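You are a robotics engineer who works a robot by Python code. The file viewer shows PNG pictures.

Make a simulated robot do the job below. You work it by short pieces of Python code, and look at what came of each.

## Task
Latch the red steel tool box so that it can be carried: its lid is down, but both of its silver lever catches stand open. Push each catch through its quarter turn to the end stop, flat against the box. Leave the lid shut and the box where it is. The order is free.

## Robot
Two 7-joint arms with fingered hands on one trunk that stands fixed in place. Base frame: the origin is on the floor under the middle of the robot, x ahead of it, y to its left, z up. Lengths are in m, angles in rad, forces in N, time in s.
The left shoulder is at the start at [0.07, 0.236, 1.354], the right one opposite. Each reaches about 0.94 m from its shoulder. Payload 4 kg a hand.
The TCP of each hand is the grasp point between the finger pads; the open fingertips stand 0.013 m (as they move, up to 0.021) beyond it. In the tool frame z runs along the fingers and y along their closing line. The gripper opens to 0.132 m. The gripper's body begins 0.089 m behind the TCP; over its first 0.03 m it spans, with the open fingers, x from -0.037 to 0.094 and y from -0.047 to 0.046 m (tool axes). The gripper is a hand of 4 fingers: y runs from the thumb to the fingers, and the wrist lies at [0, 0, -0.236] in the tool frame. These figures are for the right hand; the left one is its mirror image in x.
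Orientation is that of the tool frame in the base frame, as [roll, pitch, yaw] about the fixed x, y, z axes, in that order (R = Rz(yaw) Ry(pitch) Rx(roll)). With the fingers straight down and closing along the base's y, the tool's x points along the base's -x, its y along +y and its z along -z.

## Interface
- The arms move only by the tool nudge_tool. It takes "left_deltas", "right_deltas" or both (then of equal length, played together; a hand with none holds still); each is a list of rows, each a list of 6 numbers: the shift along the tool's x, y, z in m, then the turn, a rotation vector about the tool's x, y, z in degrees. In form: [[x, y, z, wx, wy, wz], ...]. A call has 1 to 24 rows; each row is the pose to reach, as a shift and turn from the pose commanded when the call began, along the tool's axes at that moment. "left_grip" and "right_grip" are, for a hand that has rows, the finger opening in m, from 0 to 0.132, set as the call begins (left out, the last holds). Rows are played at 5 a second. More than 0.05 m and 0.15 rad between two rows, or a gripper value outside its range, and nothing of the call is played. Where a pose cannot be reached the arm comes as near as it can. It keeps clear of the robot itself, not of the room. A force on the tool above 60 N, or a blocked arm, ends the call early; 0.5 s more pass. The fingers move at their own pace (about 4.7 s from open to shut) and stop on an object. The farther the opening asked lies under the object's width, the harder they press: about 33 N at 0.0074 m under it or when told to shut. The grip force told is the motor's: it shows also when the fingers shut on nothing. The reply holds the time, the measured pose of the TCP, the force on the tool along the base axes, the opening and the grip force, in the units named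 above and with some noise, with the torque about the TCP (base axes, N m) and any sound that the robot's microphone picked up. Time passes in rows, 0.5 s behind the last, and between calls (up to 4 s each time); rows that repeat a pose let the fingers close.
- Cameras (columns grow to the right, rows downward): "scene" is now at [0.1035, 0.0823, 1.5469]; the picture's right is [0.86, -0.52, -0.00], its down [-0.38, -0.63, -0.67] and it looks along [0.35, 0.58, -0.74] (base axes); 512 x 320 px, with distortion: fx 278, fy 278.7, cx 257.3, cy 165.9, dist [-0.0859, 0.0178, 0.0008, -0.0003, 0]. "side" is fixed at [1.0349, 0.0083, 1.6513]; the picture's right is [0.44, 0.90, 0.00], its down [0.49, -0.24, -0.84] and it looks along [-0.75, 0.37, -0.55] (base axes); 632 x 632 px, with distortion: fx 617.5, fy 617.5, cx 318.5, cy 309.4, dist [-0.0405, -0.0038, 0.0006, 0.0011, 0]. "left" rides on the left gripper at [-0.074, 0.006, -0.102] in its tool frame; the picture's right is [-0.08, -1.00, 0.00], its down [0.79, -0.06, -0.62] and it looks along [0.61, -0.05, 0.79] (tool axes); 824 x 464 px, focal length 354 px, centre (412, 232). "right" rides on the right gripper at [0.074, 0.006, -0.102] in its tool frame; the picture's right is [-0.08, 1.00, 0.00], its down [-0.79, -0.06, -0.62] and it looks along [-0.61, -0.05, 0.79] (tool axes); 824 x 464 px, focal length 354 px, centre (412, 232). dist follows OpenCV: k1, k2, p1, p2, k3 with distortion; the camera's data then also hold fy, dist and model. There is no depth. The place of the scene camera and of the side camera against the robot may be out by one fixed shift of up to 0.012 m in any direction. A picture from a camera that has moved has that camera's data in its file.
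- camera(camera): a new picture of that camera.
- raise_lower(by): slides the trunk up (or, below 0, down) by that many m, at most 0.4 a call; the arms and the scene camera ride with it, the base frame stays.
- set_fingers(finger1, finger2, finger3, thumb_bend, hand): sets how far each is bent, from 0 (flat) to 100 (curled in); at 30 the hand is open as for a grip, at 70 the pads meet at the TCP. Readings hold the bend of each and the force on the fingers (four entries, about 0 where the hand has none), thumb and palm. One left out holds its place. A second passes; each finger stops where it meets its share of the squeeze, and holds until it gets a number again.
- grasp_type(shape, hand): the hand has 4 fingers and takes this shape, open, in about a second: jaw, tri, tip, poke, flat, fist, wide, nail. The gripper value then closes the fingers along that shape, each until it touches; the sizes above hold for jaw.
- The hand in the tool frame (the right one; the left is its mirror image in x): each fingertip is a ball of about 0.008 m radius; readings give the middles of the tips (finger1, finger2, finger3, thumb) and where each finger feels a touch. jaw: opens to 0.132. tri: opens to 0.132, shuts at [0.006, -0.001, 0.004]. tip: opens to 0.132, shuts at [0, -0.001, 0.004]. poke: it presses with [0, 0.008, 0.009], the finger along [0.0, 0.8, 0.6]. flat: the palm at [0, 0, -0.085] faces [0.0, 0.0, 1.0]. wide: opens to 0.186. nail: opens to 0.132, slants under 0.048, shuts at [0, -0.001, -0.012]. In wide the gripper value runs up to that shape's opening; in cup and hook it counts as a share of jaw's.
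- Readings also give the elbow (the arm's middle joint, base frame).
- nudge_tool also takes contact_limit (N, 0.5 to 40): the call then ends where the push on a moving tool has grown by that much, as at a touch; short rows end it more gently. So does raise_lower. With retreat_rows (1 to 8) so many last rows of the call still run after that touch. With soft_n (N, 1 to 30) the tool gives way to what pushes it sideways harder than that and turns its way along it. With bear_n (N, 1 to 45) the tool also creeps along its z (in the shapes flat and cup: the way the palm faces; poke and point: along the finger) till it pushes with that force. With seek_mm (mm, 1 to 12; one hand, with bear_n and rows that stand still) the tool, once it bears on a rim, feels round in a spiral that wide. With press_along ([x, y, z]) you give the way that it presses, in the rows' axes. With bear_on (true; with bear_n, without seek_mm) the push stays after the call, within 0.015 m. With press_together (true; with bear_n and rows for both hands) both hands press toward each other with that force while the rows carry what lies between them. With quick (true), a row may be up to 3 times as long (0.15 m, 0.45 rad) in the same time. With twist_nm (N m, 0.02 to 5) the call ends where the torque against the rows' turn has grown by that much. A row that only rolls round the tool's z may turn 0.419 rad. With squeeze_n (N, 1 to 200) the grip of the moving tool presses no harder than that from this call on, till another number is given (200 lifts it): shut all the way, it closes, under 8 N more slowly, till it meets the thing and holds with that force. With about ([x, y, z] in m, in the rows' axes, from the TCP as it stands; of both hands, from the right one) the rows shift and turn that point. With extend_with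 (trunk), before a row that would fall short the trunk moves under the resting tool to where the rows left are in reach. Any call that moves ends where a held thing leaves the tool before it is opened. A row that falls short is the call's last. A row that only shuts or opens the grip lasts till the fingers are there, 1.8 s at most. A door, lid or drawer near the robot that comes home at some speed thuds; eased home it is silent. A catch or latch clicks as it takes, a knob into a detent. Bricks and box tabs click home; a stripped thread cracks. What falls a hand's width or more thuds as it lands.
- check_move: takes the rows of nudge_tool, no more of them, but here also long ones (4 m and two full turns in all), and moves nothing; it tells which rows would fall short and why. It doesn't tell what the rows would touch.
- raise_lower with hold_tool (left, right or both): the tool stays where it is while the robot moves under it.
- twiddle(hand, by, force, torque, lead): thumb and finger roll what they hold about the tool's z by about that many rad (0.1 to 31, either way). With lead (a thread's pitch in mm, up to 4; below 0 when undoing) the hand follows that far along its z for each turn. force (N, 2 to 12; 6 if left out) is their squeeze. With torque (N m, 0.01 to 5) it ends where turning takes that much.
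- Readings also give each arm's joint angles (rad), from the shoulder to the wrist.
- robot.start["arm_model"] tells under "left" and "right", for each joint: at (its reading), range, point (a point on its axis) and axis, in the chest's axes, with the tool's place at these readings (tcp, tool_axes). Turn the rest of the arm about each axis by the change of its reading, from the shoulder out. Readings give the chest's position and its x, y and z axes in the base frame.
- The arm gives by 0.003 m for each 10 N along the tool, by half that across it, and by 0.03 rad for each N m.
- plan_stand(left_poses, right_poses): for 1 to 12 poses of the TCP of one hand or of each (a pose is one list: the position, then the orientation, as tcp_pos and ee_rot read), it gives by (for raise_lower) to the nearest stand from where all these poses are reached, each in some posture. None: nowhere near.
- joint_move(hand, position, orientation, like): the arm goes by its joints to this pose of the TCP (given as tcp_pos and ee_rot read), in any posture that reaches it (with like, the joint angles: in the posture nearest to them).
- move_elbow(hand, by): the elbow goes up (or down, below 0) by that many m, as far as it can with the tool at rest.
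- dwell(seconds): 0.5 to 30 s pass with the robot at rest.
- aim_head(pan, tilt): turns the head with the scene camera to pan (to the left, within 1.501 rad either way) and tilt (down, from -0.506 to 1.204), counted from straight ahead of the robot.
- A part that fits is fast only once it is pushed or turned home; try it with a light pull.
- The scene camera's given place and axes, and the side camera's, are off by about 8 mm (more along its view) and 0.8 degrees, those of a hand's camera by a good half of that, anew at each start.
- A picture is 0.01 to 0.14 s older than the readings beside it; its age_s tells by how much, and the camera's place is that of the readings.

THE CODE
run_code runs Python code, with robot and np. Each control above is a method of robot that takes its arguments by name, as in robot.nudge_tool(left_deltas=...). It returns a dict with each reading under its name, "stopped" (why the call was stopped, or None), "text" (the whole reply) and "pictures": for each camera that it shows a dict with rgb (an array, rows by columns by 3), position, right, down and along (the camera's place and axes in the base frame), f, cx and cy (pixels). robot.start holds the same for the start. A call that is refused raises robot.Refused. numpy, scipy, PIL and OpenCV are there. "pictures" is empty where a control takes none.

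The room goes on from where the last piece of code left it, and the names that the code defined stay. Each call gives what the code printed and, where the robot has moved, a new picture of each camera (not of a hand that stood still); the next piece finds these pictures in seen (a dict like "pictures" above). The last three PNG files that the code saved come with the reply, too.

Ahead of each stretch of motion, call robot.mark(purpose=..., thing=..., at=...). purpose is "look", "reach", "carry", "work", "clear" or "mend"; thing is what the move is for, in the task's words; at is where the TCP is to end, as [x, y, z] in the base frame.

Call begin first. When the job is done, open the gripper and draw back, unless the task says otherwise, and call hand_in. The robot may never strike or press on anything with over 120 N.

Request:
begin()

```text
The code runs in /workdir/runs/start0.
time_s: 0.0
left_tcp_pos: [0.3234, 0.4943, 1.3168]
left_ee_rot: [-3.14, -0.002, 3.141]
left_contact_force: [0.3, 0.0, -0.1]
left_wrist_torque: [0.0, 0.01, -0.02]
left_finger_gap: 0.1317
left_grip_force: 0.0
left_shape: jaw
left_bend: [30.0, 30.0, 30.0, 30.0]
left_finger forces: [0.1, 0.0, 0.0, 0.1, 0.0, 0.1]
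left_fingertips: [[-0.0233, 0.0735, 0.0054], [0.0002, 0.0742, 0.0051], [0.0232, 0.074, 0.0051], [0.0004, -0.076, 0.0036]]
left_joint angles: [2.374, -0.197, 1.447, 1.983, 1.459, 0.826, -1.887]
left_elbow: [0.3041, 0.1976, 1.6087]
right_tcp_pos: [0.4854, 0.0056, 1.2848]
right_ee_rot: [3.141, 0.0, -3.141]
right_contact_force: [-0.7, -0.6, -0.2]
right_wrist_torque: [0.02, 0.01, 0.0]
right_finger_gap: 0.1316
right_grip_force: 0.0
right_shape: jaw
right_bend: [30.0, 30.0, 30.0, 30.0]
right_finger forces: [0.0, 0.0, 0.0, 0.1, 0.1, 0.0]
right_fingertips: [[0.0231, 0.0738, 0.0046], [0.0004, 0.074, 0.0054], [-0.0231, 0.0745, 0.0051], [0.0003, -0.0745, 0.0045]]
right_joint angles: [2.311, 0.129, -1.81, 1.555, -1.461, 0.731, 1.377]
right_elbow: [0.3345, -0.2509, 1.5856]
trunk travel left (down, up): [-0.833, 0.107]
chest position: [0.0044, 0.0016, 1.3542]
chest axes: [[1.0, 0.0, -0.0032], [0.0, 1.0, -0.001], [0.0032, 0.001, 1.0]]
head pan, tilt: [1.028, 0.831]
at 0 s; pictures: scene, right, left, side
```

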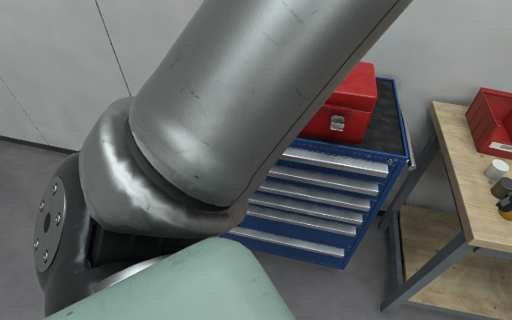

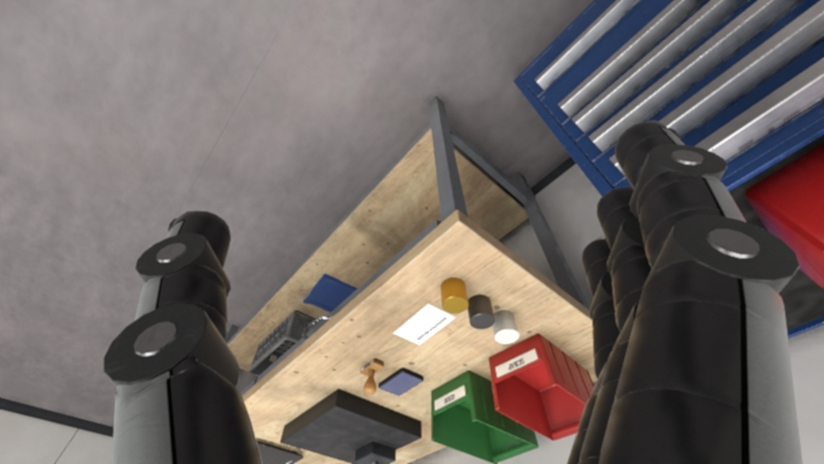

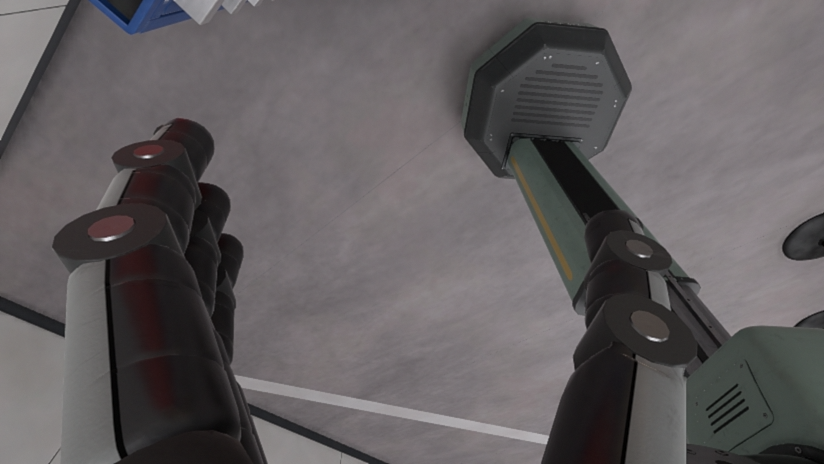

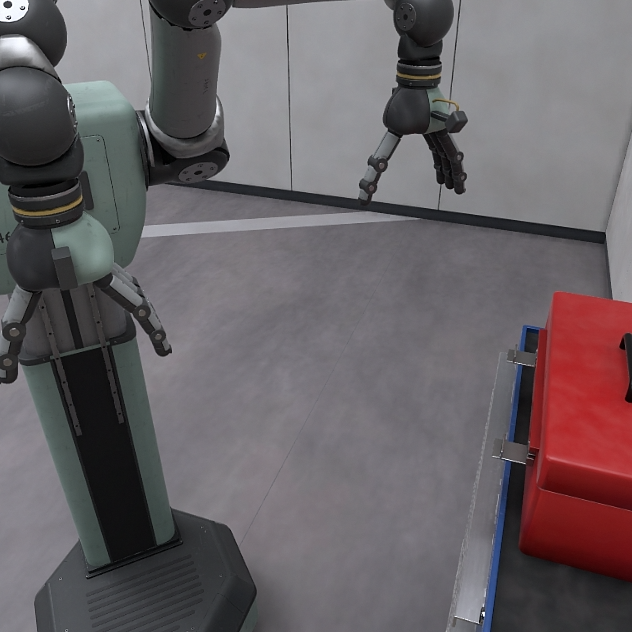

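```python
from PIL import Image
import cv2
print(robot.start.keys())
P=robot.start['pictures']
for k,p in P.items():
    print(k,{a:(b if a!='rgb' else b.shape) for a,b in p.items()})
def crop(p,box,s,name):
    im=Image.fromarray(p['rgb']).crop(box); im=im.resize((im.width*s,im.height*s),Image.BICUBIC); im.save(name)
crop(P['side'],(470,320,570,480),7,'a.png')
crop(P['scene'],(280,50,420,190),7,'b.png')
print(robot.start['arm_model'])
```

```text
dict_keys(['stopped', 'text', 'time_s', 'left_tcp_pos', 'left_ee_rot', 'left_contact_force', 'left_wrist_torque', 'left_finger_gap', 'left_grip_force', 'left_shape', 'left_bend', 'left_finger forces', 'left_fingertips', 'left_joint angles', 'left_elbow', 'right_tcp_pos', 'right_ee_rot', 'right_contact_force', 'right_wrist_torque', 'right_finger_gap', 'right_grip_force', 'right_shape', 'right_bend', 'right_finger forces', 'right_fingertips', 'right_joint angles', 'right_elbow', 'trunk travel left (down, up)', 'chest position', 'chest axes', 'head pan, tilt', 'pictures', 'arm_model'])
scene {'position': array([0.1035, 0.0823, 1.5469]), 'right': array([ 0.8563, -0.5164, -0.0022]), 'down': array([-0.3838, -0.6335, -0.6718]), 'along': array([ 0.3456,  0.5761, -0.7407]), 'f': 278.0, 'cx': 257.3, 'cy': 165.9, 'fy': 278.7, 'dist': array([-0.0859,  0.0178,  0.0008, -0.0003,  0.    ]), 'model': 'radial', 'age_s': 0.03, 'rgb': (320, 512, 3)}
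right {'position': array([0.4105, 0.0109, 1.3865]), 'right': array([ 7.810e-02,  9.969e-01, -8.000e-04]), 'down': array([ 0.7845, -0.061 ,  0.6172]), 'along': array([ 0.6152, -0.0488, -0.7868]), 'f': 354.2, 'cx': 412.0, 'cy': 232.0, 'age_s': 0.037, 'rgb': (464, 824, 3)}
left {'position': array([0.3993, 0.5021, 1.417 ]), 'right': array([ 7.810e-02, -9.969e-01,  2.000e-04]), 'down': array([-0.7845, -0.0612,  0.6171]), 'along': array([-0.6153, -0.0484, -0.7869]), 'f': 354.2, 'cx': 412.0, 'cy': 232.0, 'age_s': 0.041, 'rgb': (464, 824, 3)}
side {'position': array([1.0349, 0.0083, 1.6513]), 'right': array([0.4427, 0.8966, 0.    ]), 'down': array([ 0.49  , -0.2419, -0.8375]), 'along': array([-0.7509,  0.3708, -0.5464]), 'f': 617.5, 'cx': 318.5, 'cy': 309.4, 'fy': 617.5, 'dist': array([-0.0405, -0.0038,  0.0006,  0.0011,  0.    ]), 'model': 'radial', 'age_s': 0.019, 'rgb': (632, 632, 3)}
{'left': {'at': [2.3733, -0.19635, 1.4467, 1.98252, 1.45962, 0.82572, -1.8867], 'range': [[-1.15192, 2.96706], [-0.40143, 2.56563], [-2.56563, 2.56563], [0.03491, 2.51327], [-1.46608, 1.46608], [-2.00713, 2.00713], [-3.00197, 3.00197]], 'point': [[0.0657, 0.1609, 0.0007], [0.0657, 0.2341, 0.0007], [0.1365, 0.2137, 0.0744], [0.3031, 0.1966, 0.2535], [0.2586, 0.475, 0.2555], [0.3137, 0.493, 0.2026], [0.314, 0.493, 0.1476]], 'axis': [[0.0, -1.0, -0.001], [-0.7212, -0.0007, 0.6927], [-0.6794, 0.1959, -0.7072], [-0.7324, -0.122, 0.6698], [-0.6406, -0.2098, -0.7387], [-0.3105, 0.9506, -0.0007], [-0.0053, -0.001, 1.0]], 'slides': [False, False, False, False, False, False, False], 'tcp': [0.315, 0.4932, -0.0337], 'tool_axes': [[-1.0, 0.0001, -0.0053], [0.0001, 1.0, 0.001], [0.0053, 0.001, -1.0]]}, 'right': {'at': [2.31029, 0.13003, -1.8106, 1.55579, -1.46049, 0.73112, 1.37654], 'range': [[-1.15192, 2.96706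], [-0.40143, 2.56563], [-2.56563, 2.56563], [0.03491, 2.51327], [-1.46608, 1.46608], [-2.00713, 2.00713], [-3.00197, 3.00197]], 'point': [[0.0657, -0.1637, 0.0003], [0.0657, -0.2369, 0.0002], [0.1418, -0.2505, 0.0701], [0.3274, -0.2519, 0.2303], [0.4243, 0.0128, 0.2293], [0.476, 0.0028, 0.1712], [0.4763, 0.0029, 0.1162]], 'axis': [[0.0, -1.0, -0.001], [0.6763, 0.0008, -0.7367], [0.7305, -0.1303, 0.6704], [-0.6342, 0.2348, 0.7366], [0.7266, -0.1447, 0.6717], [0.1929, 0.9812, 0.0027], [0.0058, 0.0016, -1.0]], 'slides': [False, False, False, False, False, False, False], 'tcp': [0.4774, 0.0032, -0.0651], 'tool_axes': [[-1.0, -0.0001, -0.0058], [-0.0001, 1.0, 0.0016], [0.0058, 0.0016, -1.0]]}}
at 0 s; pictures: a.png, b.png
```

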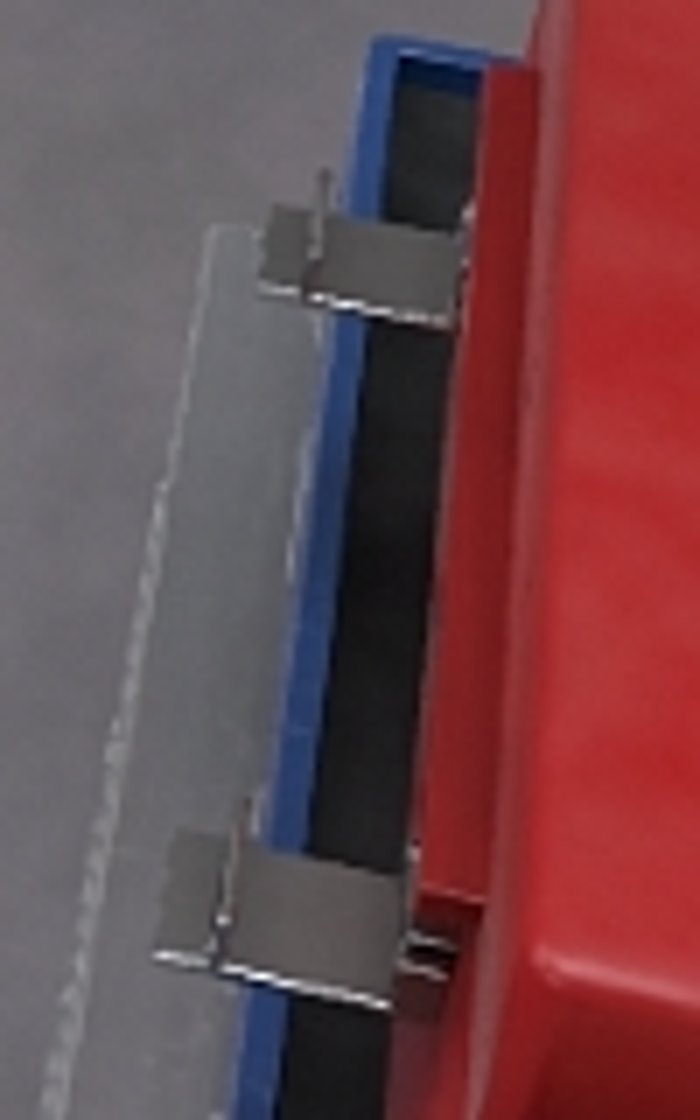

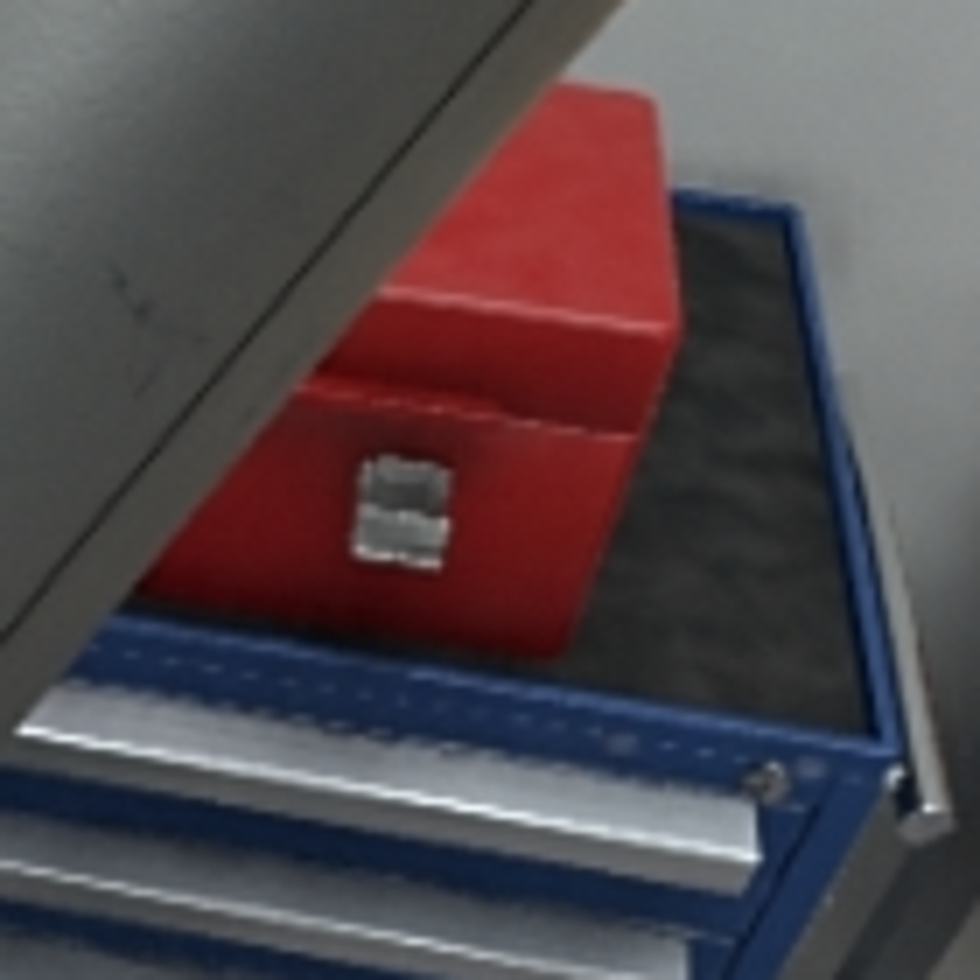

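```python
def ray(p,u,v):
    f=p['f']; fy=p.get('fy',f)
    K=np.array([[f,0,p['cx']],[0,fy,p['cy']],[0,0,1.]])
    d=np.array(p.get('dist',np.zeros(5)),float)
    x,y=cv2.undistortPoints(np.array([[[u,v]]],float),K,d)[0,0]
    r=np.array(p['right'])*x+np.array(p['down'])*y+np.array(p['along'])
    return np.array(p['position']),r/np.linalg.norm(r)
def proj(p,X):
    X=np.atleast_2d(X)-np.array(p['position'])
    c=np.stack([X@p['right'],X@p['down'],X@p['along']],1)
    f=p['f']; fy=p.get('fy',f)
    K=np.array([[f,0,p['cx']],[0,fy,p['cy']],[0,0,1.]])
    d=np.array(p.get('dist',np.zeros(5)),float)
    return cv2.projectPoints(c,np.zeros(3),np.zeros(3),K,d)[0][:,0]
def tri(*rs):
    A=np.zeros((3,3));b=np.zeros(3)
    for o,d in rs:
        M=np.eye(3)-np.outer(d,d);A+=M;b+=M@o
    X=np.linalg.solve(A,b)
    return X,[round(float(np.linalg.norm(np.cross(X-o,d))),4) for o,d in rs]
def atz(r,z):
    o,d=r; return o+d*(z-o[2])/d[2]
S=P['side'];C=P['scene']
crop(S,(480,400,632,600),6,'a.png')
crop(S,(490,270,632,400),7,'c.png')
sc=lambda x,y:ray(C,280+x/7-.5,50+y/7-.5)
sd=lambda x,y:ray(S,470+x/7-.5,320+y/7-.5)
print('lid top corner',tri(sc(678,328),sd(540,955)))
print('catch tip near',tri(sc(440,566),sd(153,958)))
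print('catch tip far',tri(sc(354,555),sd(172,828)))
print('lip end',tri(sc(503,412),sd(418,890)))
print('bottom corner',tri(sc(565,657),ray(S,520,550)))
```

```text
lid top corner (array([0.70626676, 0.46010152, 1.12774165]), [0.0012, 0.0012])
catch tip near (array([0.61695501, 0.4709884 , 1.03796048]), [0.0012, 0.0012])
catch tip far (array([0.59180109, 0.49542107, 1.03803353]), [0.0022, 0.0022])
lip end (array([0.65683843, 0.49070101, 1.08497656]), [0.0003, 0.0003])
bottom corner (array([0.70729689, 0.45984659, 0.95449847]), [0.0022, 0.0022])
at 0 s; pictures: a.png, c.png
```

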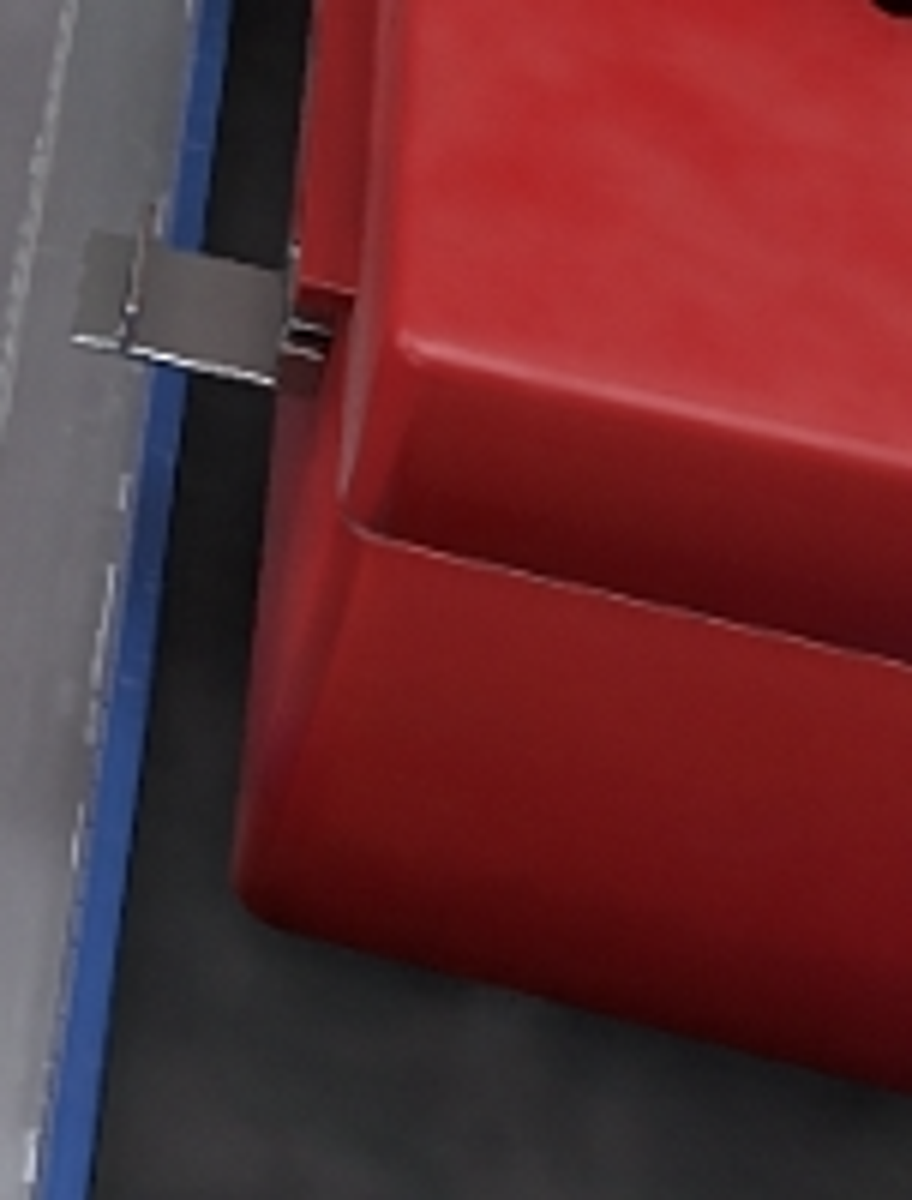

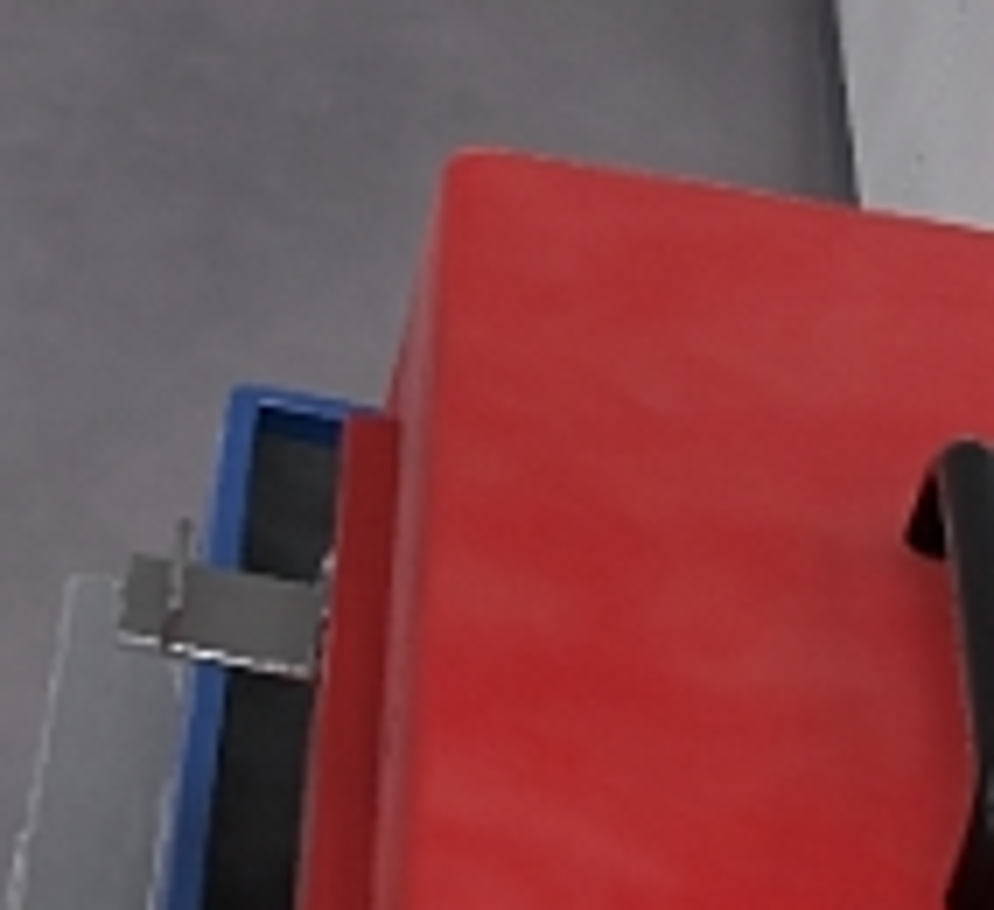

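```python
np.set_printoptions(precision=4,suppress=True)
z=1.038
pts={'A tip near':(153,958),'A tip far':(172,828),'A root near':(390,1005),'A root far':(410,880),
'A hook base':(215,965),'B tip near':(258,290),'B tip far':(273,203),'B root near':(450,325),'B root far':(464,238),'B hook base':(305,298)}
W={k:atz(sd(*v),z) for k,v in pts.items()}
for k,v in W.items(): print(k,v)
l0=atz(sd(418,890),1.085); l1=atz(sd(484,66),1.085); l0i=atz(sd(484,903),1.085); l1i=atz(sd(538,70),1.085)
print(l0,l1,l0i,l1i)
t=(l1-l0);t/=np.linalg.norm(t); print(t)
c0=atz(sd(535,955),1.1277); c1=atz(ray(S,490+447/7,270+148/7),1.1277); print(c0,c1,(c1-c0)/np.linalg.norm(c1-c0),np.linalg.norm(c1-c0))
t2=W['B tip near']-W['A tip near']; print(t2/np.linalg.norm(t2),np.linalg.norm(t2))
n=np.array([t[1],-t[0],0]); print('into box',n)
O=l0i.copy();O[2]=0
for k,v in list(W.items())+[('l0',l0),('l1',l1),('l1i',l1i),('c0',c0),('c1',c1)]: print(k,round((v-O)@t,4),round((v-O)@n,4),v[2])
# cabinet
for zz in (0.955,0.965,0.975):
  for px in ((370,40),(232,1100)):
    v=atz(sd(*px),zz);print('cab',round((v-O)@t,4),round((v-O)@n,4),v[2])
for nm,px in (('root l',(365,462)),('root r',(452,465)),('hook',(448,520))):
    v=atz(sc(*px),z);print(nm,round((v-O)@t,4),round((v-O)@n,4),v[2])
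print(tri(sc(758,860),ray(S,455,617)))
```

```text
A tip near [0.6165 0.4724 1.038 ]
A tip far [0.5908 0.4983 1.038 ]
A root near [0.6462 0.5048 1.038 ]
A root far [0.6229 0.5307 1.038 ]
A hook base [0.6232 0.4819 1.038 ]
B tip near [0.463  0.6292 1.038 ]
B tip far [0.4383 0.6549 1.038 ]
B root near [0.4929 0.6601 1.038 ]
B root far [0.4692 0.6862 1.038 ]
B hook base [0.4702 0.637  1.038 ]
[0.657  0.4903 1.085 ] [0.4647 0.6845 1.085 ] [0.6648 0.4987 1.085 ] [0.4715 0.6945 1.085 ]
[-0.7037  0.7105  0.    ]
[0.7054 0.461  1.1277] [0.4365 0.7327 1.1277] [-0.7034  0.7108  0.    ] 0.38225430706837354
[-0.6995  0.7146  0.    ] 0.2193901315055377
into box [0.7105 0.7037 0.    ]
A tip near 0.0153 -0.0528 1.038
A tip far 0.0518 -0.0529 1.038
A root near 0.0175 -0.0089 1.038
A root far 0.0523 -0.0072 1.038
A hook base 0.0173 -0.0414 1.038
B tip near 0.2347 -0.0515 1.038
B tip far 0.2704 -0.051 1.038
B root near 0.2356 -0.0086 1.038
B root far 0.2709 -0.0071 1.038
B hook base 0.2352 -0.0409 1.038
l0 -0.0005 -0.0115 1.085
l1 0.2728 -0.0115 1.085
l1i 0.2752 0.0004 1.085
c0 -0.0553 0.0023 1.1277
c1 0.3269 0.0024 1.1277
cab 0.478 -0.0267 0.955
cab 0.0643 -0.0288 0.955
cab 0.4624 -0.0275 0.965
cab 0.0546 -0.0296 0.965
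cab 0.4468 -0.0283 0.975
cab 0.045 -0.0304 0.975
root l 0.0475 0.0061 1.038
root r 0.0109 0.0137 1.038
hook 0.0113 -0.0245 1.038
(array([0.7272, 0.347 , 0.9151]), [0.0025, 0.0025])
at 0 s; pictures: none, as the robot has not moved
```

```python
from scipy.spatial.transform import Rotation as Rot, Slerp
up=np.array([0,0,1.])
def B(tt,nn,zz): return O+t*tt+n*nn+up*zz
def toB(v): v=np.array(v); return np.array([(v-O)@t,(v-O)@n,v[2]])
def ori(pitch,yaw=0):
    a=np.radians(pitch)
    nn=Rot.from_euler('z',yaw,degrees=True).apply(n)
    z=nn*np.cos(a)-up*np.sin(a); y=up*np.cos(a)+nn*np.sin(a); x=np.cross(y,z)
    return Rot.from_matrix(np.stack([x,y,z],1))
def rows_from(p0,R0,poses):
    return [list(map(float,np.r_[R0.inv().apply(p-p0),np.degrees((R0.inv()*R).as_rotvec())])) for p,R in poses]
p0=np.array(robot.start['left_tcp_pos']);R0=Rot.from_euler('xyz',robot.start['left_ee_rot'])
print(toB(p0))
print('root',toB(tri(sc(452,465),sd(390,1005))[0]),tri(sc(452,465),sd(390,1005))[1])
for pitch in (0,15,30):
    R=ori(pitch)
    poses=[(B(.253,-.12,1.02),R),(B(.253,-.045,1.02),R),(B(.253,-.025,1.075),R),(B(.253,-.08,1.06),R),(B(.034,-.08,1.02),R),(B(.034,-.045,1.02),R),(B(.034,-.025,1.075),R)]
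    r=robot.check_move(left_deltas=rows_from(p0,R0,poses)); print(pitch,r['text'])
```

```text
[ 0.2371 -0.2457  1.3168]
root [ 0.011  -0.0078  1.0492] [0.0041, 0.0041]
0 left hand would fall short: row 1, 2, 3, 4, 5, 6, 7 (row 1: joint 2, 4 at its end (1 is at the shoulder); short by 0.184 m and 0.977 rad; another posture of the arm reaches the last pose; with extend_with the robot looks for a place from which the rows are in reach)
left fingertips at the last pose, as now bent (base frame): [[0.642, 0.493, 1.15], [0.625, 0.509, 1.15], [0.609, 0.526, 1.15], [0.625, 0.509, 1.0]]
15 left hand would fall short: row 5, 6, 7 (row 5: joint 2, 3 at its end (1 is at the shoulder); short by 0.079 m and 0.0 rad; another posture of the arm reaches the last pose; with extend_with the robot looks for a place from which the rows are in reach)
left fingertips at the last pose, as now bent (base frame): [[0.655, 0.506, 1.147], [0.639, 0.523, 1.147], [0.623, 0.539, 1.147], [0.611, 0.495, 1.002]]
30 left hand would fall short: row 5 (row 5: the arm would meet the robot's body; short by 0.052 m and 0.0 rad; another posture of the arm reaches the last pose; with extend_with the robot looks for a place from which the rows are in reach)
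left fingertips at the last pose, as now bent (base frame): [[0.667, 0.519, 1.138], [0.651, 0.535, 1.138], [0.635, 0.551, 1.138], [0.598, 0.482, 1.009]]
at 0 s; pictures: scene, side
```

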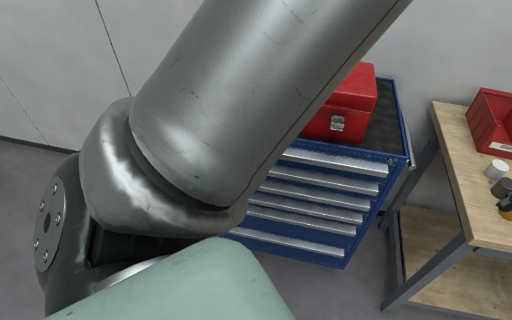

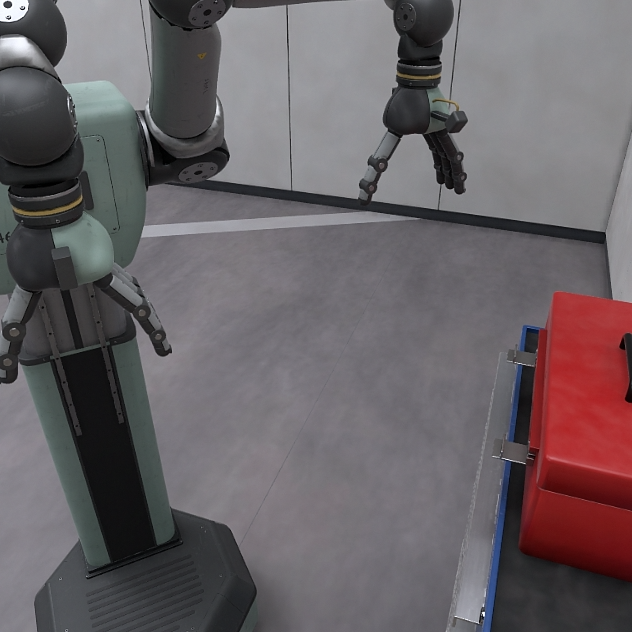

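```python
robot.mark(purpose="reach",thing="left lever catch of the tool box",at=list(map(float,B(.253,-.11,1.02))))
r=robot.grasp_type(shape="poke",hand="left"); print(r['text'])
s=robot.camera(camera='side')['pictures']['side']
crop(s,(340,50,500,220),6,'a.png')
```

```text
time_s: 1.6
left_tcp_pos: [0.3234, 0.494, 1.3167]
left_ee_rot: [-3.14, -0.002, 3.141]
left_contact_force: [0.9, -1.0, 1.0]
left_wrist_torque: [0.0, 0.02, 0.02]
left_finger_gap: 0.0002
left_grip_force: 0.1
left_shape: poke
left_bend: [81.0, 77.0, 81.0, 88.0]
left_finger forces: [0.1, 0.0, 0.0, 0.1, 0.1, 0.1]
left_fingertips: [[-0.0225, 0.01, -0.032], [0.0005, 0.0128, -0.0278], [0.0228, 0.0104, -0.0325], [0.0, 0.0005, 0.0041]]
left_joint angles: [2.374, -0.195, 1.447, 1.983, 1.461, 0.827, -1.885]
left_elbow: [0.3041, 0.1976, 1.6087]
right_tcp_pos: [0.485, 0.0057, 1.2851]
right_ee_rot: [-3.141, -0.002, -3.141]
right_contact_force: [-0.4, 0.7, 0.2]
right_wrist_torque: [-0.02, 0.0, 0.0]
right_finger_gap: 0.1316
right_grip_force: 0.0
right_shape: jaw
right_bend: [30.0, 30.0, 30.0, 30.0]
right_finger forces: [0.1, 0.0, 0.1, 0.0, 0.1, 0.0]
right_fingertips: [[0.0231, 0.0738, 0.0046], [0.0004, 0.074, 0.0054], [-0.0231, 0.0745, 0.0051], [0.0003, -0.0745, 0.0045]]
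right_joint angles: [2.311, 0.129, -1.81, 1.555, -1.463, 0.733, 1.375]
right_elbow: [0.3345, -0.2509, 1.5856]
trunk travel left (down, up): [-0.833, 0.107]
chest position: [0.0044, 0.0016, 1.3542]
chest axes: [[1.0, 0.0, -0.0032], [0.0, 1.0, -0.001], [0.0032, 0.001, 1.0]]
head pan, tilt: [1.028, 0.831]
at 2 s; pictures: scene, left, side, a.png
```

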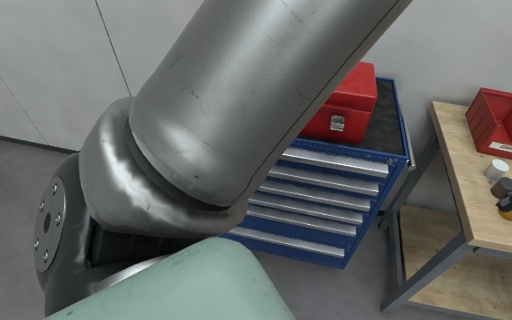

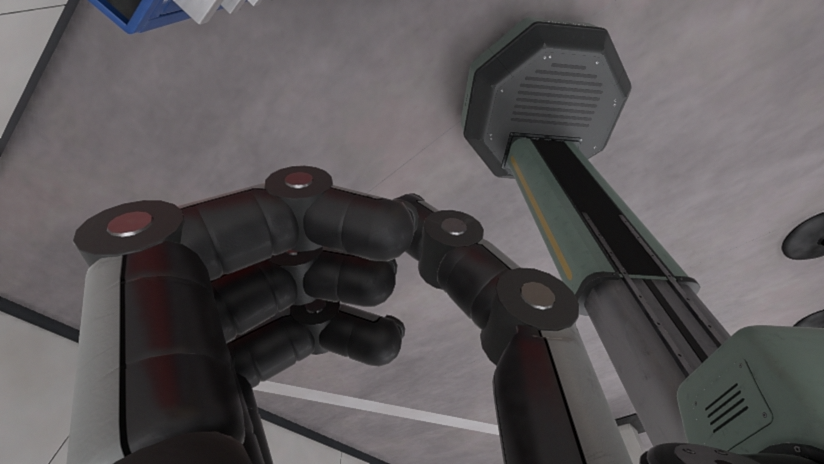

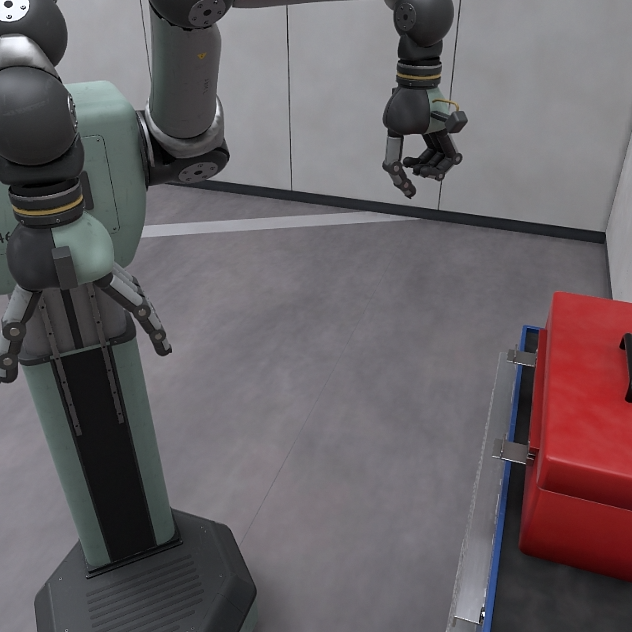

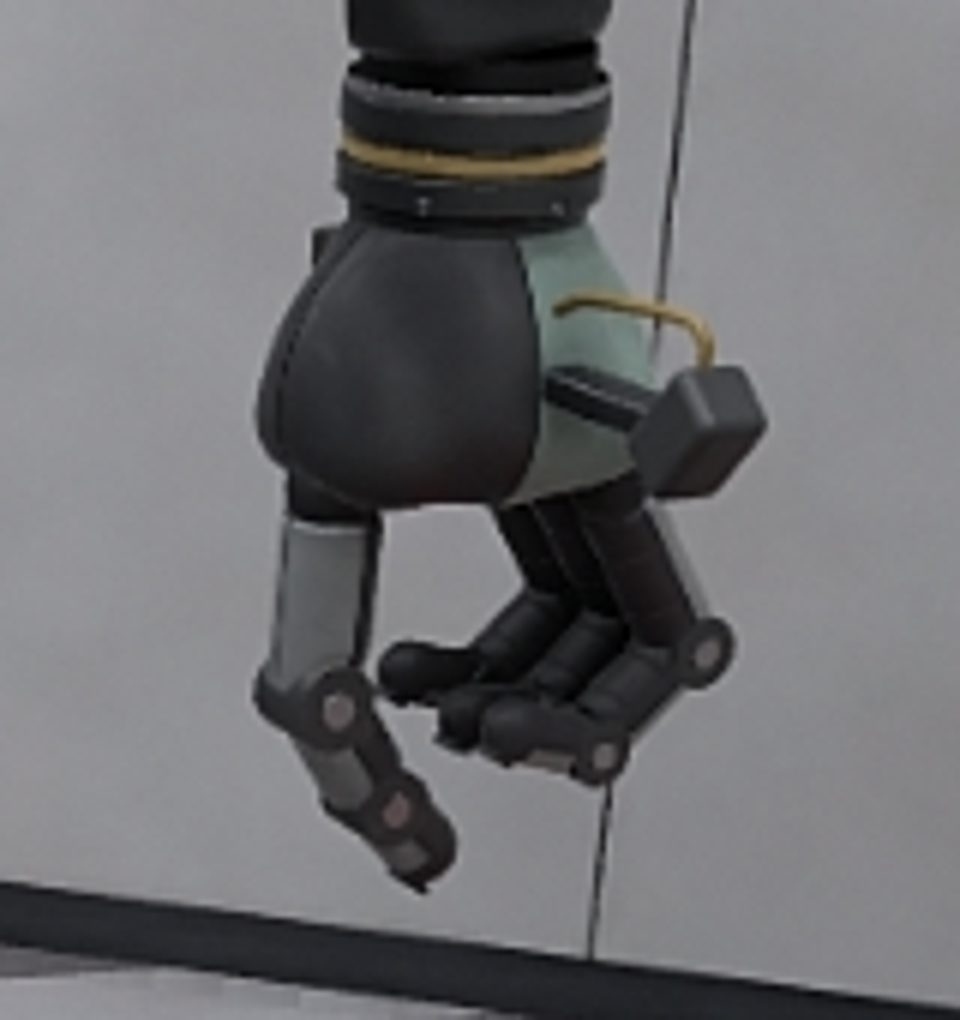

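```python
from scipy.optimize import least_squares
AM=robot.start['arm_model']['left']
cp=np.array(r['chest position']);cA=np.array(r['chest axes']).T
q0=np.array(AM['at']);rng=np.array(AM['range'])
def fk(q):
    R=np.eye(3);p=np.zeros(3);pts=[]
    for i in range(7):
        a=np.array(AM['axis'][i]);a=a/np.linalg.norm(a);c=np.array(AM['point'][i])
        pts.append(cp+cA@(R@c+p))
        Ri=Rot.from_rotvec(a*(q[i]-q0[i])).as_matrix()
        p=R@(c-Ri@c)+p;R=R@Ri
    return cp+cA@(R@np.array(AM['tcp'])+p),Rot.from_matrix(cA@R@np.array(AM['tool_axes']).T),np.array(pts)
def ik(p,R,qs,w=0.003):
    def f(q):
        a,b,_=fk(q);return np.r_[a-p,0.3*(b*R.inv()).as_rotvec(),w*(q-qs)]
    s=least_squares(f,np.clip(qs,rng[:,0]+1e-3,rng[:,1]-1e-3),bounds=(rng[:,0],rng[:,1]))
    return s.x,np.linalg.norm(s.fun[:6])
print(fk(q0))
g=np.random.default_rng(0)
for pitch in (15,25):
  for tt in (.253,.034):
    print('pitch',pitch,'t',tt)
    sol=[]
    for i in range(25):
        qs=q0 if i==0 else g.uniform(rng[:,0],rng[:,1])
        q,e=ik(B(tt,-.07,1.02),ori(pitch),qs)
        if e<0.002: sol.append((np.linalg.norm(q-q0),q))
    sol.sort(key=lambda x:x[0])
    for d,q in sol[::2]: print(round(d,2),q.round(2),'margin',np.minimum(q-rng[:,0],rng[:,1]-q).min().round(2),'elbow',fk(q)[2][3].round(2))
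```

```text
(array([0.3193, 0.4948, 1.319 ]), Rotation.from_matrix(array([[-1.    ,  0.0001,  0.0021],
                            [ 0.0001,  1.    , -0.    ],
                            [-0.0021, -0.    , -1.    ]])), array([[0.0701, 0.1625, 1.3545],
       [0.0701, 0.2357, 1.3545],
       [0.1411, 0.2154, 1.4279],
       [0.3083, 0.1985, 1.6065],
       [0.2638, 0.4769, 1.6084],
       [0.3187, 0.4948, 1.5553],
       [0.3189, 0.4947, 1.5003]]))
pitch 15 t 0.253
3.49 [ 0.74 -0.4   1.83  2.04 -0.8  -0.71 -0.51] margin 0.0 elbow [0.29 0.13 1.1 ]
3.5 [ 0.72 -0.4   1.81  2.04 -0.79 -0.7  -0.49] margin 0.0 elbow [0.28 0.13 1.1 ]
3.56 [ 0.38 -0.4   1.43  2.06 -0.55 -0.62 -0.3 ] margin 0.0 elbow [0.2  0.13 1.05]
3.77 [ 1.37 -0.02  2.57  1.99 -1.31 -1.01 -0.94] margin 0.0 elbow [0.4  0.25 1.26]
4.69 [-0.71  0.84  0.13  2.04  0.8  -0.71  0.74] margin 0.44 elbow [-0.06  0.5   1.16]
5.65 [-1.15  2.44 -0.28  2.07 -0.43 -1.48 -2.71] margin 0.0 elbow [0.32 0.47 1.43]
pitch 15 t 0.034
3.41 [ 0.04 -0.16  0.2   1.89  0.67 -0.43 -0.34] margin 0.25 elbow [0.11 0.19 1.01]
4.3 [ 0.3   0.77 -0.89  1.78  1.47 -0.97  0.26] margin 0.0 elbow [0.17 0.46 1.1 ]
6.26 [ 1.56  0.99 -2.47  1.9   0.45 -1.57  2.  ] margin 0.1 elbow [0.28 0.52 1.33]
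6.41 [ 1.55  1.02 -2.37  1.91  0.13 -1.57  2.22] margin 0.19 elbow [0.27 0.52 1.33]
7.02 [ 1.3   1.02 -1.87  1.86 -0.95 -1.59  3.  ] margin 0.0 elbow [0.27 0.52 1.29]
pitch 25 t 0.253
3.09 [ 1.77  0.13  2.57  2.11 -0.48 -1.19 -1.97] margin 0.0 elbow [0.41 0.3  1.4 ]
3.5 [ 0.49 -0.39  1.43  2.11 -0.42 -0.91 -0.44] margin 0.01 elbow [0.23 0.13 1.06]
3.66 [ 0.24 -0.31  1.19  2.12 -0.31 -0.87 -0.24] margin 0.09 elbow [0.16 0.16 1.03]
4.17 [-0.29  0.1   0.69  2.12  0.01 -0.84  0.28] margin 0.39 elbow [-0.    0.29  1.02]
4.35 [-0.42  0.28  0.57  2.12  0.11 -0.84  0.45] margin 0.39 elbow [-0.04  0.35  1.04]
4.63 [ 2.92  1.37  2.28  2.1   0.66 -1.08  1.81] margin 0.04 elbow [0.1  0.58 1.39]
5.72 [ 0.19  1.72 -1.2   2.1   0.64 -1.06  1.72] margin 0.41 elbow [0.08 0.58 1.38]
5.8 [ 1.12  1.71 -2.05  2.1   0.62 -1.03  1.59] margin 0.41 elbow [0.05 0.58 1.35]
5.86 [-0.31  1.79 -0.79  2.1   0.66 -1.09  1.84] margin 0.41 elbow [0.11 0.58 1.4 ]
5.9 [ 1.47  1.74 -2.35  2.1   0.61 -1.02  1.53] margin 0.21 elbow [0.03 0.58 1.34]
pitch 25 t 0.034
3.12 [ 0.23 -0.4   0.46  1.94  0.62 -0.58 -0.67] margin 0.0 elbow [0.17 0.11 1.04]
3.5 [ 0.09  0.02  0.05  1.91  0.94 -0.74 -0.37] margin 0.42 elbow [0.13 0.24 1.01]
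4.02 [ 0.14  0.54 -0.44  1.87  1.25 -1.02  0.01] margin 0.21 elbow [0.14 0.4  1.06]
5.36 [ 1.82  0.66 -2.57  1.86 -1.3  -1.07 -2.49] margin 0.0 elbow [0.35 0.44 1.4 ]
5.38 [ 0.87  1.15 -1.55  1.93  0.72 -1.44  1.31] margin 0.56 elbow [0.2  0.54 1.24]
5.75 [ 0.94  1.19 -1.53  1.96  0.19 -1.45  1.78] margin 0.55 elbow [0.2  0.55 1.26]
5.97 [ 0.96  1.2  -1.49  1.96 -0.12 -1.45  2.04] margin 0.55 elbow [0.2  0.55 1.27]
at 2 s; pictures: none, as the robot has not moved
```

```python
R=ori(18)
for tgt in [(.253,-.13,1.04),(.253,-.16,1.05)]:
 for qs in ([-0.3,0.15,0.65,2.08,0.1,-0.7,0.25],[0.0,-0.15,1.0,2.1,-0.2,-0.7,0.0]):
  q1,e=ik(B(*tgt),R,np.array(qs));print(tgt,q1.round(2),e,fk(q1)[2][3])
  for s_ in np.linspace(0,1,11):
    p,Rr,pts=fk(q0+(q1-q0)*s_);print('  ',round(s_,1),toB(p).round(3),Rr.apply([0,0,1]).round(2),'elbow',pts[3].round(2))
```

```text
(0.253, -0.13, 1.04) [-0.47 -0.02  0.62  2.28  0.14 -0.66  0.21] 1.4332313124322741e-05 [-0.0642  0.2461  1.0328]
   0.0 [ 0.24  -0.248  1.319] [ 0. -0. -1.] elbow [0.31 0.2  1.61]
   0.1 [ 0.296 -0.224  1.266] [-0.17  0.17 -0.97] elbow [0.37 0.2  1.53]
   0.2 [ 0.364 -0.21   1.238] [-0.35  0.37 -0.86] elbow [0.41 0.21 1.44]
   0.3 [ 0.429 -0.199  1.241] [-0.5   0.57 -0.65] elbow [0.42 0.21 1.35]
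   0.4 [ 0.473 -0.183  1.268] [-0.55  0.74 -0.37] elbow [0.4  0.22 1.25]
   0.5 [ 0.484 -0.156  1.303] [-0.48  0.88 -0.07] elbow [0.36 0.22 1.17]
   0.6 [ 0.459 -0.119  1.325] [-0.27  0.95  0.17] elbow [0.3  0.23 1.09]
   0.7 [ 0.405 -0.083  1.313] [0.04 0.96 0.28] elbow [0.22 0.23 1.04]
   0.8 [ 0.34  -0.062  1.256] [0.35 0.91 0.22] elbow [0.13 0.24 1.01]
   0.9 [ 0.283 -0.074  1.16 ] [0.59 0.81 0.01] elbow [0.03 0.24 1.01]
   1.0 [ 0.253 -0.13   1.04 ] [ 0.68  0.67 -0.31] elbow [-0.06  0.25  1.03]
(0.253, -0.13, 1.04) [-0.14 -0.34  0.97  2.28 -0.25 -0.67  0.01] 1.196684458645343e-05 [0.0407 0.1427 1.0197]
   0.0 [ 0.24  -0.248  1.319] [ 0. -0. -1.] elbow [0.31 0.2  1.61]
   0.1 [ 0.285 -0.217  1.27 ] [-0.15  0.19 -0.97] elbow [0.36 0.19 1.54]
   0.2 [ 0.342 -0.194  1.241] [-0.3   0.41 -0.86] elbow [0.4  0.19 1.46]
   0.3 [ 0.396 -0.176  1.236] [-0.42  0.61 -0.67] elbow [0.41 0.18 1.38]
   0.4 [ 0.433 -0.155  1.25 ] [-0.45  0.79 -0.42] elbow [0.41 0.18 1.29]
   0.5 [ 0.443 -0.129  1.269] [-0.37  0.92 -0.15] elbow [0.38 0.17 1.21]
   0.6 [ 0.425 -0.1    1.279] [-0.18  0.98  0.06] elbow [0.34 0.17 1.14]
   0.7 [ 0.383 -0.075  1.264] [0.09 0.98 0.16] elbow [0.28 0.16 1.08]
   0.8 [ 0.331 -0.065  1.216] [0.37 0.92 0.13] elbow [0.2  0.15 1.04]
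   0.9 [ 0.282 -0.08   1.137] [ 0.58  0.81 -0.04] elbow [0.12 0.15 1.02]
   1.0 [ 0.253 -0.13   1.04 ] [ 0.68  0.67 -0.31] elbow [0.04 0.14 1.02]
(0.253, -0.16, 1.05) [-0.53 -0.09  0.61  2.38  0.15 -0.66  0.19] 2.0319622453747782e-05 [-0.0845  0.2238  1.0421]
   0.0 [ 0.24  -0.248  1.319] [ 0. -0. -1.] elbow [0.31 0.2  1.61]
   0.1 [ 0.295 -0.226  1.264] [-0.17  0.17 -0.97] elbow [0.37 0.2  1.53]
   0.2 [ 0.362 -0.216  1.235] [-0.36  0.37 -0.86] elbow [0.41 0.21 1.44]
   0.3 [ 0.426 -0.208  1.237] [-0.51  0.57 -0.65] elbow [0.42 0.21 1.34]
   0.4 [ 0.469 -0.195  1.263] [-0.56  0.74 -0.37] elbow [0.4  0.21 1.25]
   0.5 [ 0.48  -0.17   1.298] [-0.48  0.87 -0.07] elbow [0.36 0.21 1.16]
   0.6 [ 0.455 -0.137  1.319] [-0.27  0.95  0.17] elbow [0.29 0.22 1.08]
   0.7 [ 0.403 -0.104  1.308] [0.04 0.96 0.28] elbow [0.2  0.22 1.03]
   0.8 [ 0.339 -0.088  1.254] [0.35 0.91 0.22] elbow [0.11 0.22 1.01]
   0.9 [ 0.283 -0.102  1.162] [0.59 0.81 0.01] elbow [0.01 0.22 1.01]
   1.0 [ 0.253 -0.16   1.05 ] [ 0.68  0.67 -0.31] elbow [-0.08  0.22  1.04]
(0.253, -0.16, 1.05) [-0.21 -0.4   0.96  2.37 -0.27 -0.67  0.05] 1.9069296657321704e-05 [0.0174 0.1236 1.0285]
   0.0 [ 0.24  -0.248  1.319] [ 0. -0. -1.] elbow [0.31 0.2  1.61]
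   0.1 [ 0.285 -0.22   1.268] [-0.15  0.19 -0.97] elbow [0.36 0.19 1.54]
   0.2 [ 0.342 -0.201  1.238] [-0.31  0.41 -0.86] elbow [0.4  0.18 1.46]
   0.3 [ 0.396 -0.186  1.233] [-0.44  0.61 -0.66] elbow [0.41 0.18 1.37]
   0.4 [ 0.434 -0.168  1.247] [-0.47  0.79 -0.4 ] elbow [0.41 0.17 1.29]
   0.5 [ 0.444 -0.146  1.268] [-0.39  0.91 -0.13] elbow [0.38 0.16 1.2 ]
   0.6 [ 0.425 -0.12   1.279] [-0.19  0.98  0.08] elbow [0.33 0.15 1.13]
   0.7 [ 0.383 -0.097  1.266] [0.09 0.98 0.19] elbow [0.26 0.15 1.08]
   0.8 [ 0.33  -0.09   1.219] [0.37 0.92 0.14] elbow [0.18 0.14 1.04]
   0.9 [ 0.282 -0.108  1.143] [ 0.59  0.81 -0.04] elbow [0.1  0.13 1.02]
   1.0 [ 0.253 -0.16   1.05 ] [ 0.68  0.67 -0.31] elbow [0.02 0.12 1.03]
at 2 s; pictures: none, as the robot has not moved
```

```python
Rw=ori(18)
tgt=B(.253,-.125,1.03)
q1,e=ik(tgt,Rw,np.array([-0.3,0.05,0.72,2.2,0.05,-0.7,0.18]));print(q1,fk(q1)[2][3])
robot.mark(purpose="reach",thing="left lever catch of the tool box",at=list(map(float,tgt)))
r=robot.joint_move(hand="left",position=list(map(float,tgt)),orientation=list(map(float,Rw.as_euler('xyz'))),like=list(map(float,q1)))
print(r['text']);print(toB(r['left_tcp_pos']))
```

```text
[-0.4057 -0.0902  0.6762  2.2509  0.0698 -0.6356  0.1704] [-0.0447  0.2239  1.0254]
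time_s: 9.0
left_tcp_pos: [0.3981, 0.5907, 1.0305]
left_ee_rot: [1.885, -0.004, 2.35]
left_contact_force: [-0.1, -0.1, 0.9]
left_wrist_torque: [-0.03, 0.0, 0.01]
left_finger_gap: 0.0002
left_grip_force: 0.1
left_shape: poke
left_bend: [81.0, 80.0, 81.0, 34.0]
left_finger forces: [0.1, 0.1, 0.0, 0.1, 0.0, 0.1]
left_fingertips: [[-0.0229, 0.0116, -0.0326], [0.0002, 0.0114, -0.0329], [0.0234, 0.0108, -0.0323], [-0.0006, 0.0, 0.004]]
left_joint angles: [-0.419, -0.086, 0.674, 2.262, 0.072, -0.639, 0.178]
left_elbow: [-0.0477, 0.2256, 1.0272]
right_tcp_pos: [0.4851, 0.0054, 1.2844]
right_ee_rot: [-3.141, -0.002, -3.141]
right_contact_force: [0.4, -0.4, 0.1]
right_wrist_torque: [0.03, -0.02, -0.04]
right_finger_gap: 0.1316
right_grip_force: 0.0
right_shape: jaw
right_bend: [30.0, 30.0, 30.0, 30.0]
right_finger forces: [0.0, 0.0, 0.1, 0.0, 0.1, 0.0]
right_fingertips: [[0.0231, 0.0738, 0.0046], [0.0004, 0.074, 0.0054], [-0.0231, 0.0745, 0.0051], [0.0003, -0.0745, 0.0045]]
right_joint angles: [2.309, 0.127, -1.815, 1.55, -1.461, 0.733, 1.37]
right_elbow: [0.3323, -0.2481, 1.5847]
trunk travel left (down, up): [-0.833, 0.107]
chest position: [0.0032, 0.0016, 1.3516]
chest axes: [[1.0, 0.0, -0.0021], [0.0, 1.0, -0.0009], [0.0021, 0.0009, 1.0]]
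head pan, tilt: [1.028, 0.831]
[ 0.253  -0.1247  1.0305]
at 9 s; pictures: scene, left, side
```

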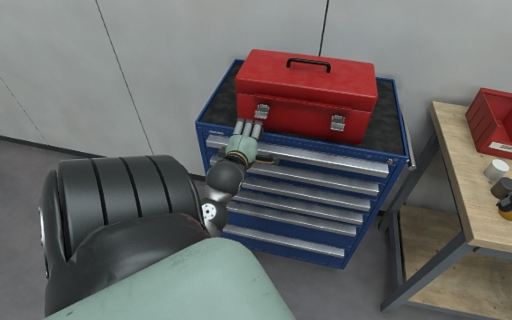

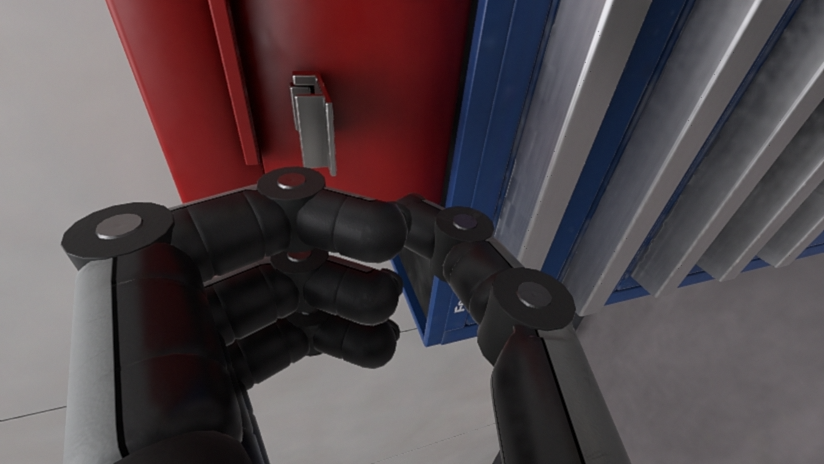

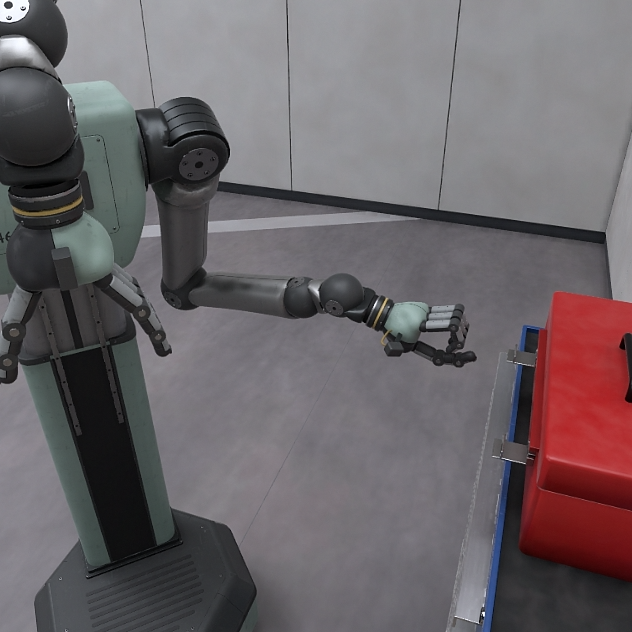

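```python
L1=seen['left'];S1=seen['side'];C1=seen['scene']
crop(L1,(220,55,360,195),7,'a.png')
crop(S1,(440,310,560,390),9,'b.png')
crop(C1,(225,70,385,150),7,'c.png')
p=np.array(r['left_tcp_pos']);Rm=Rot.from_euler('xyz',r['left_ee_rot'])
for f in r['left_fingertips']:
    X=p+Rm.apply(f);print(toB(X),(proj(S1,X)-[440,310]+.5)*9,proj(L1,X))
print(toB(L1['position']))
```

```text
[ 0.2301 -0.1522  1.0515] [[ 46.6382 308.6986]] [[372.8885 221.2727]]
[ 0.2532 -0.1525  1.0515] [[ 65.2837 238.547 ]] [[372.7037 288.7059]]
[ 0.2764 -0.1521  1.0508] [[ 86.8238 174.1476]] [[374.0556 337.2656]]
[ 0.2524 -0.1209  1.0293] [[220.5088 370.1707]] [[413.1278 212.934 ]]
[ 0.1795 -0.2189  1.0674]
at 9 s; pictures: a.png, b.png, c.png
```

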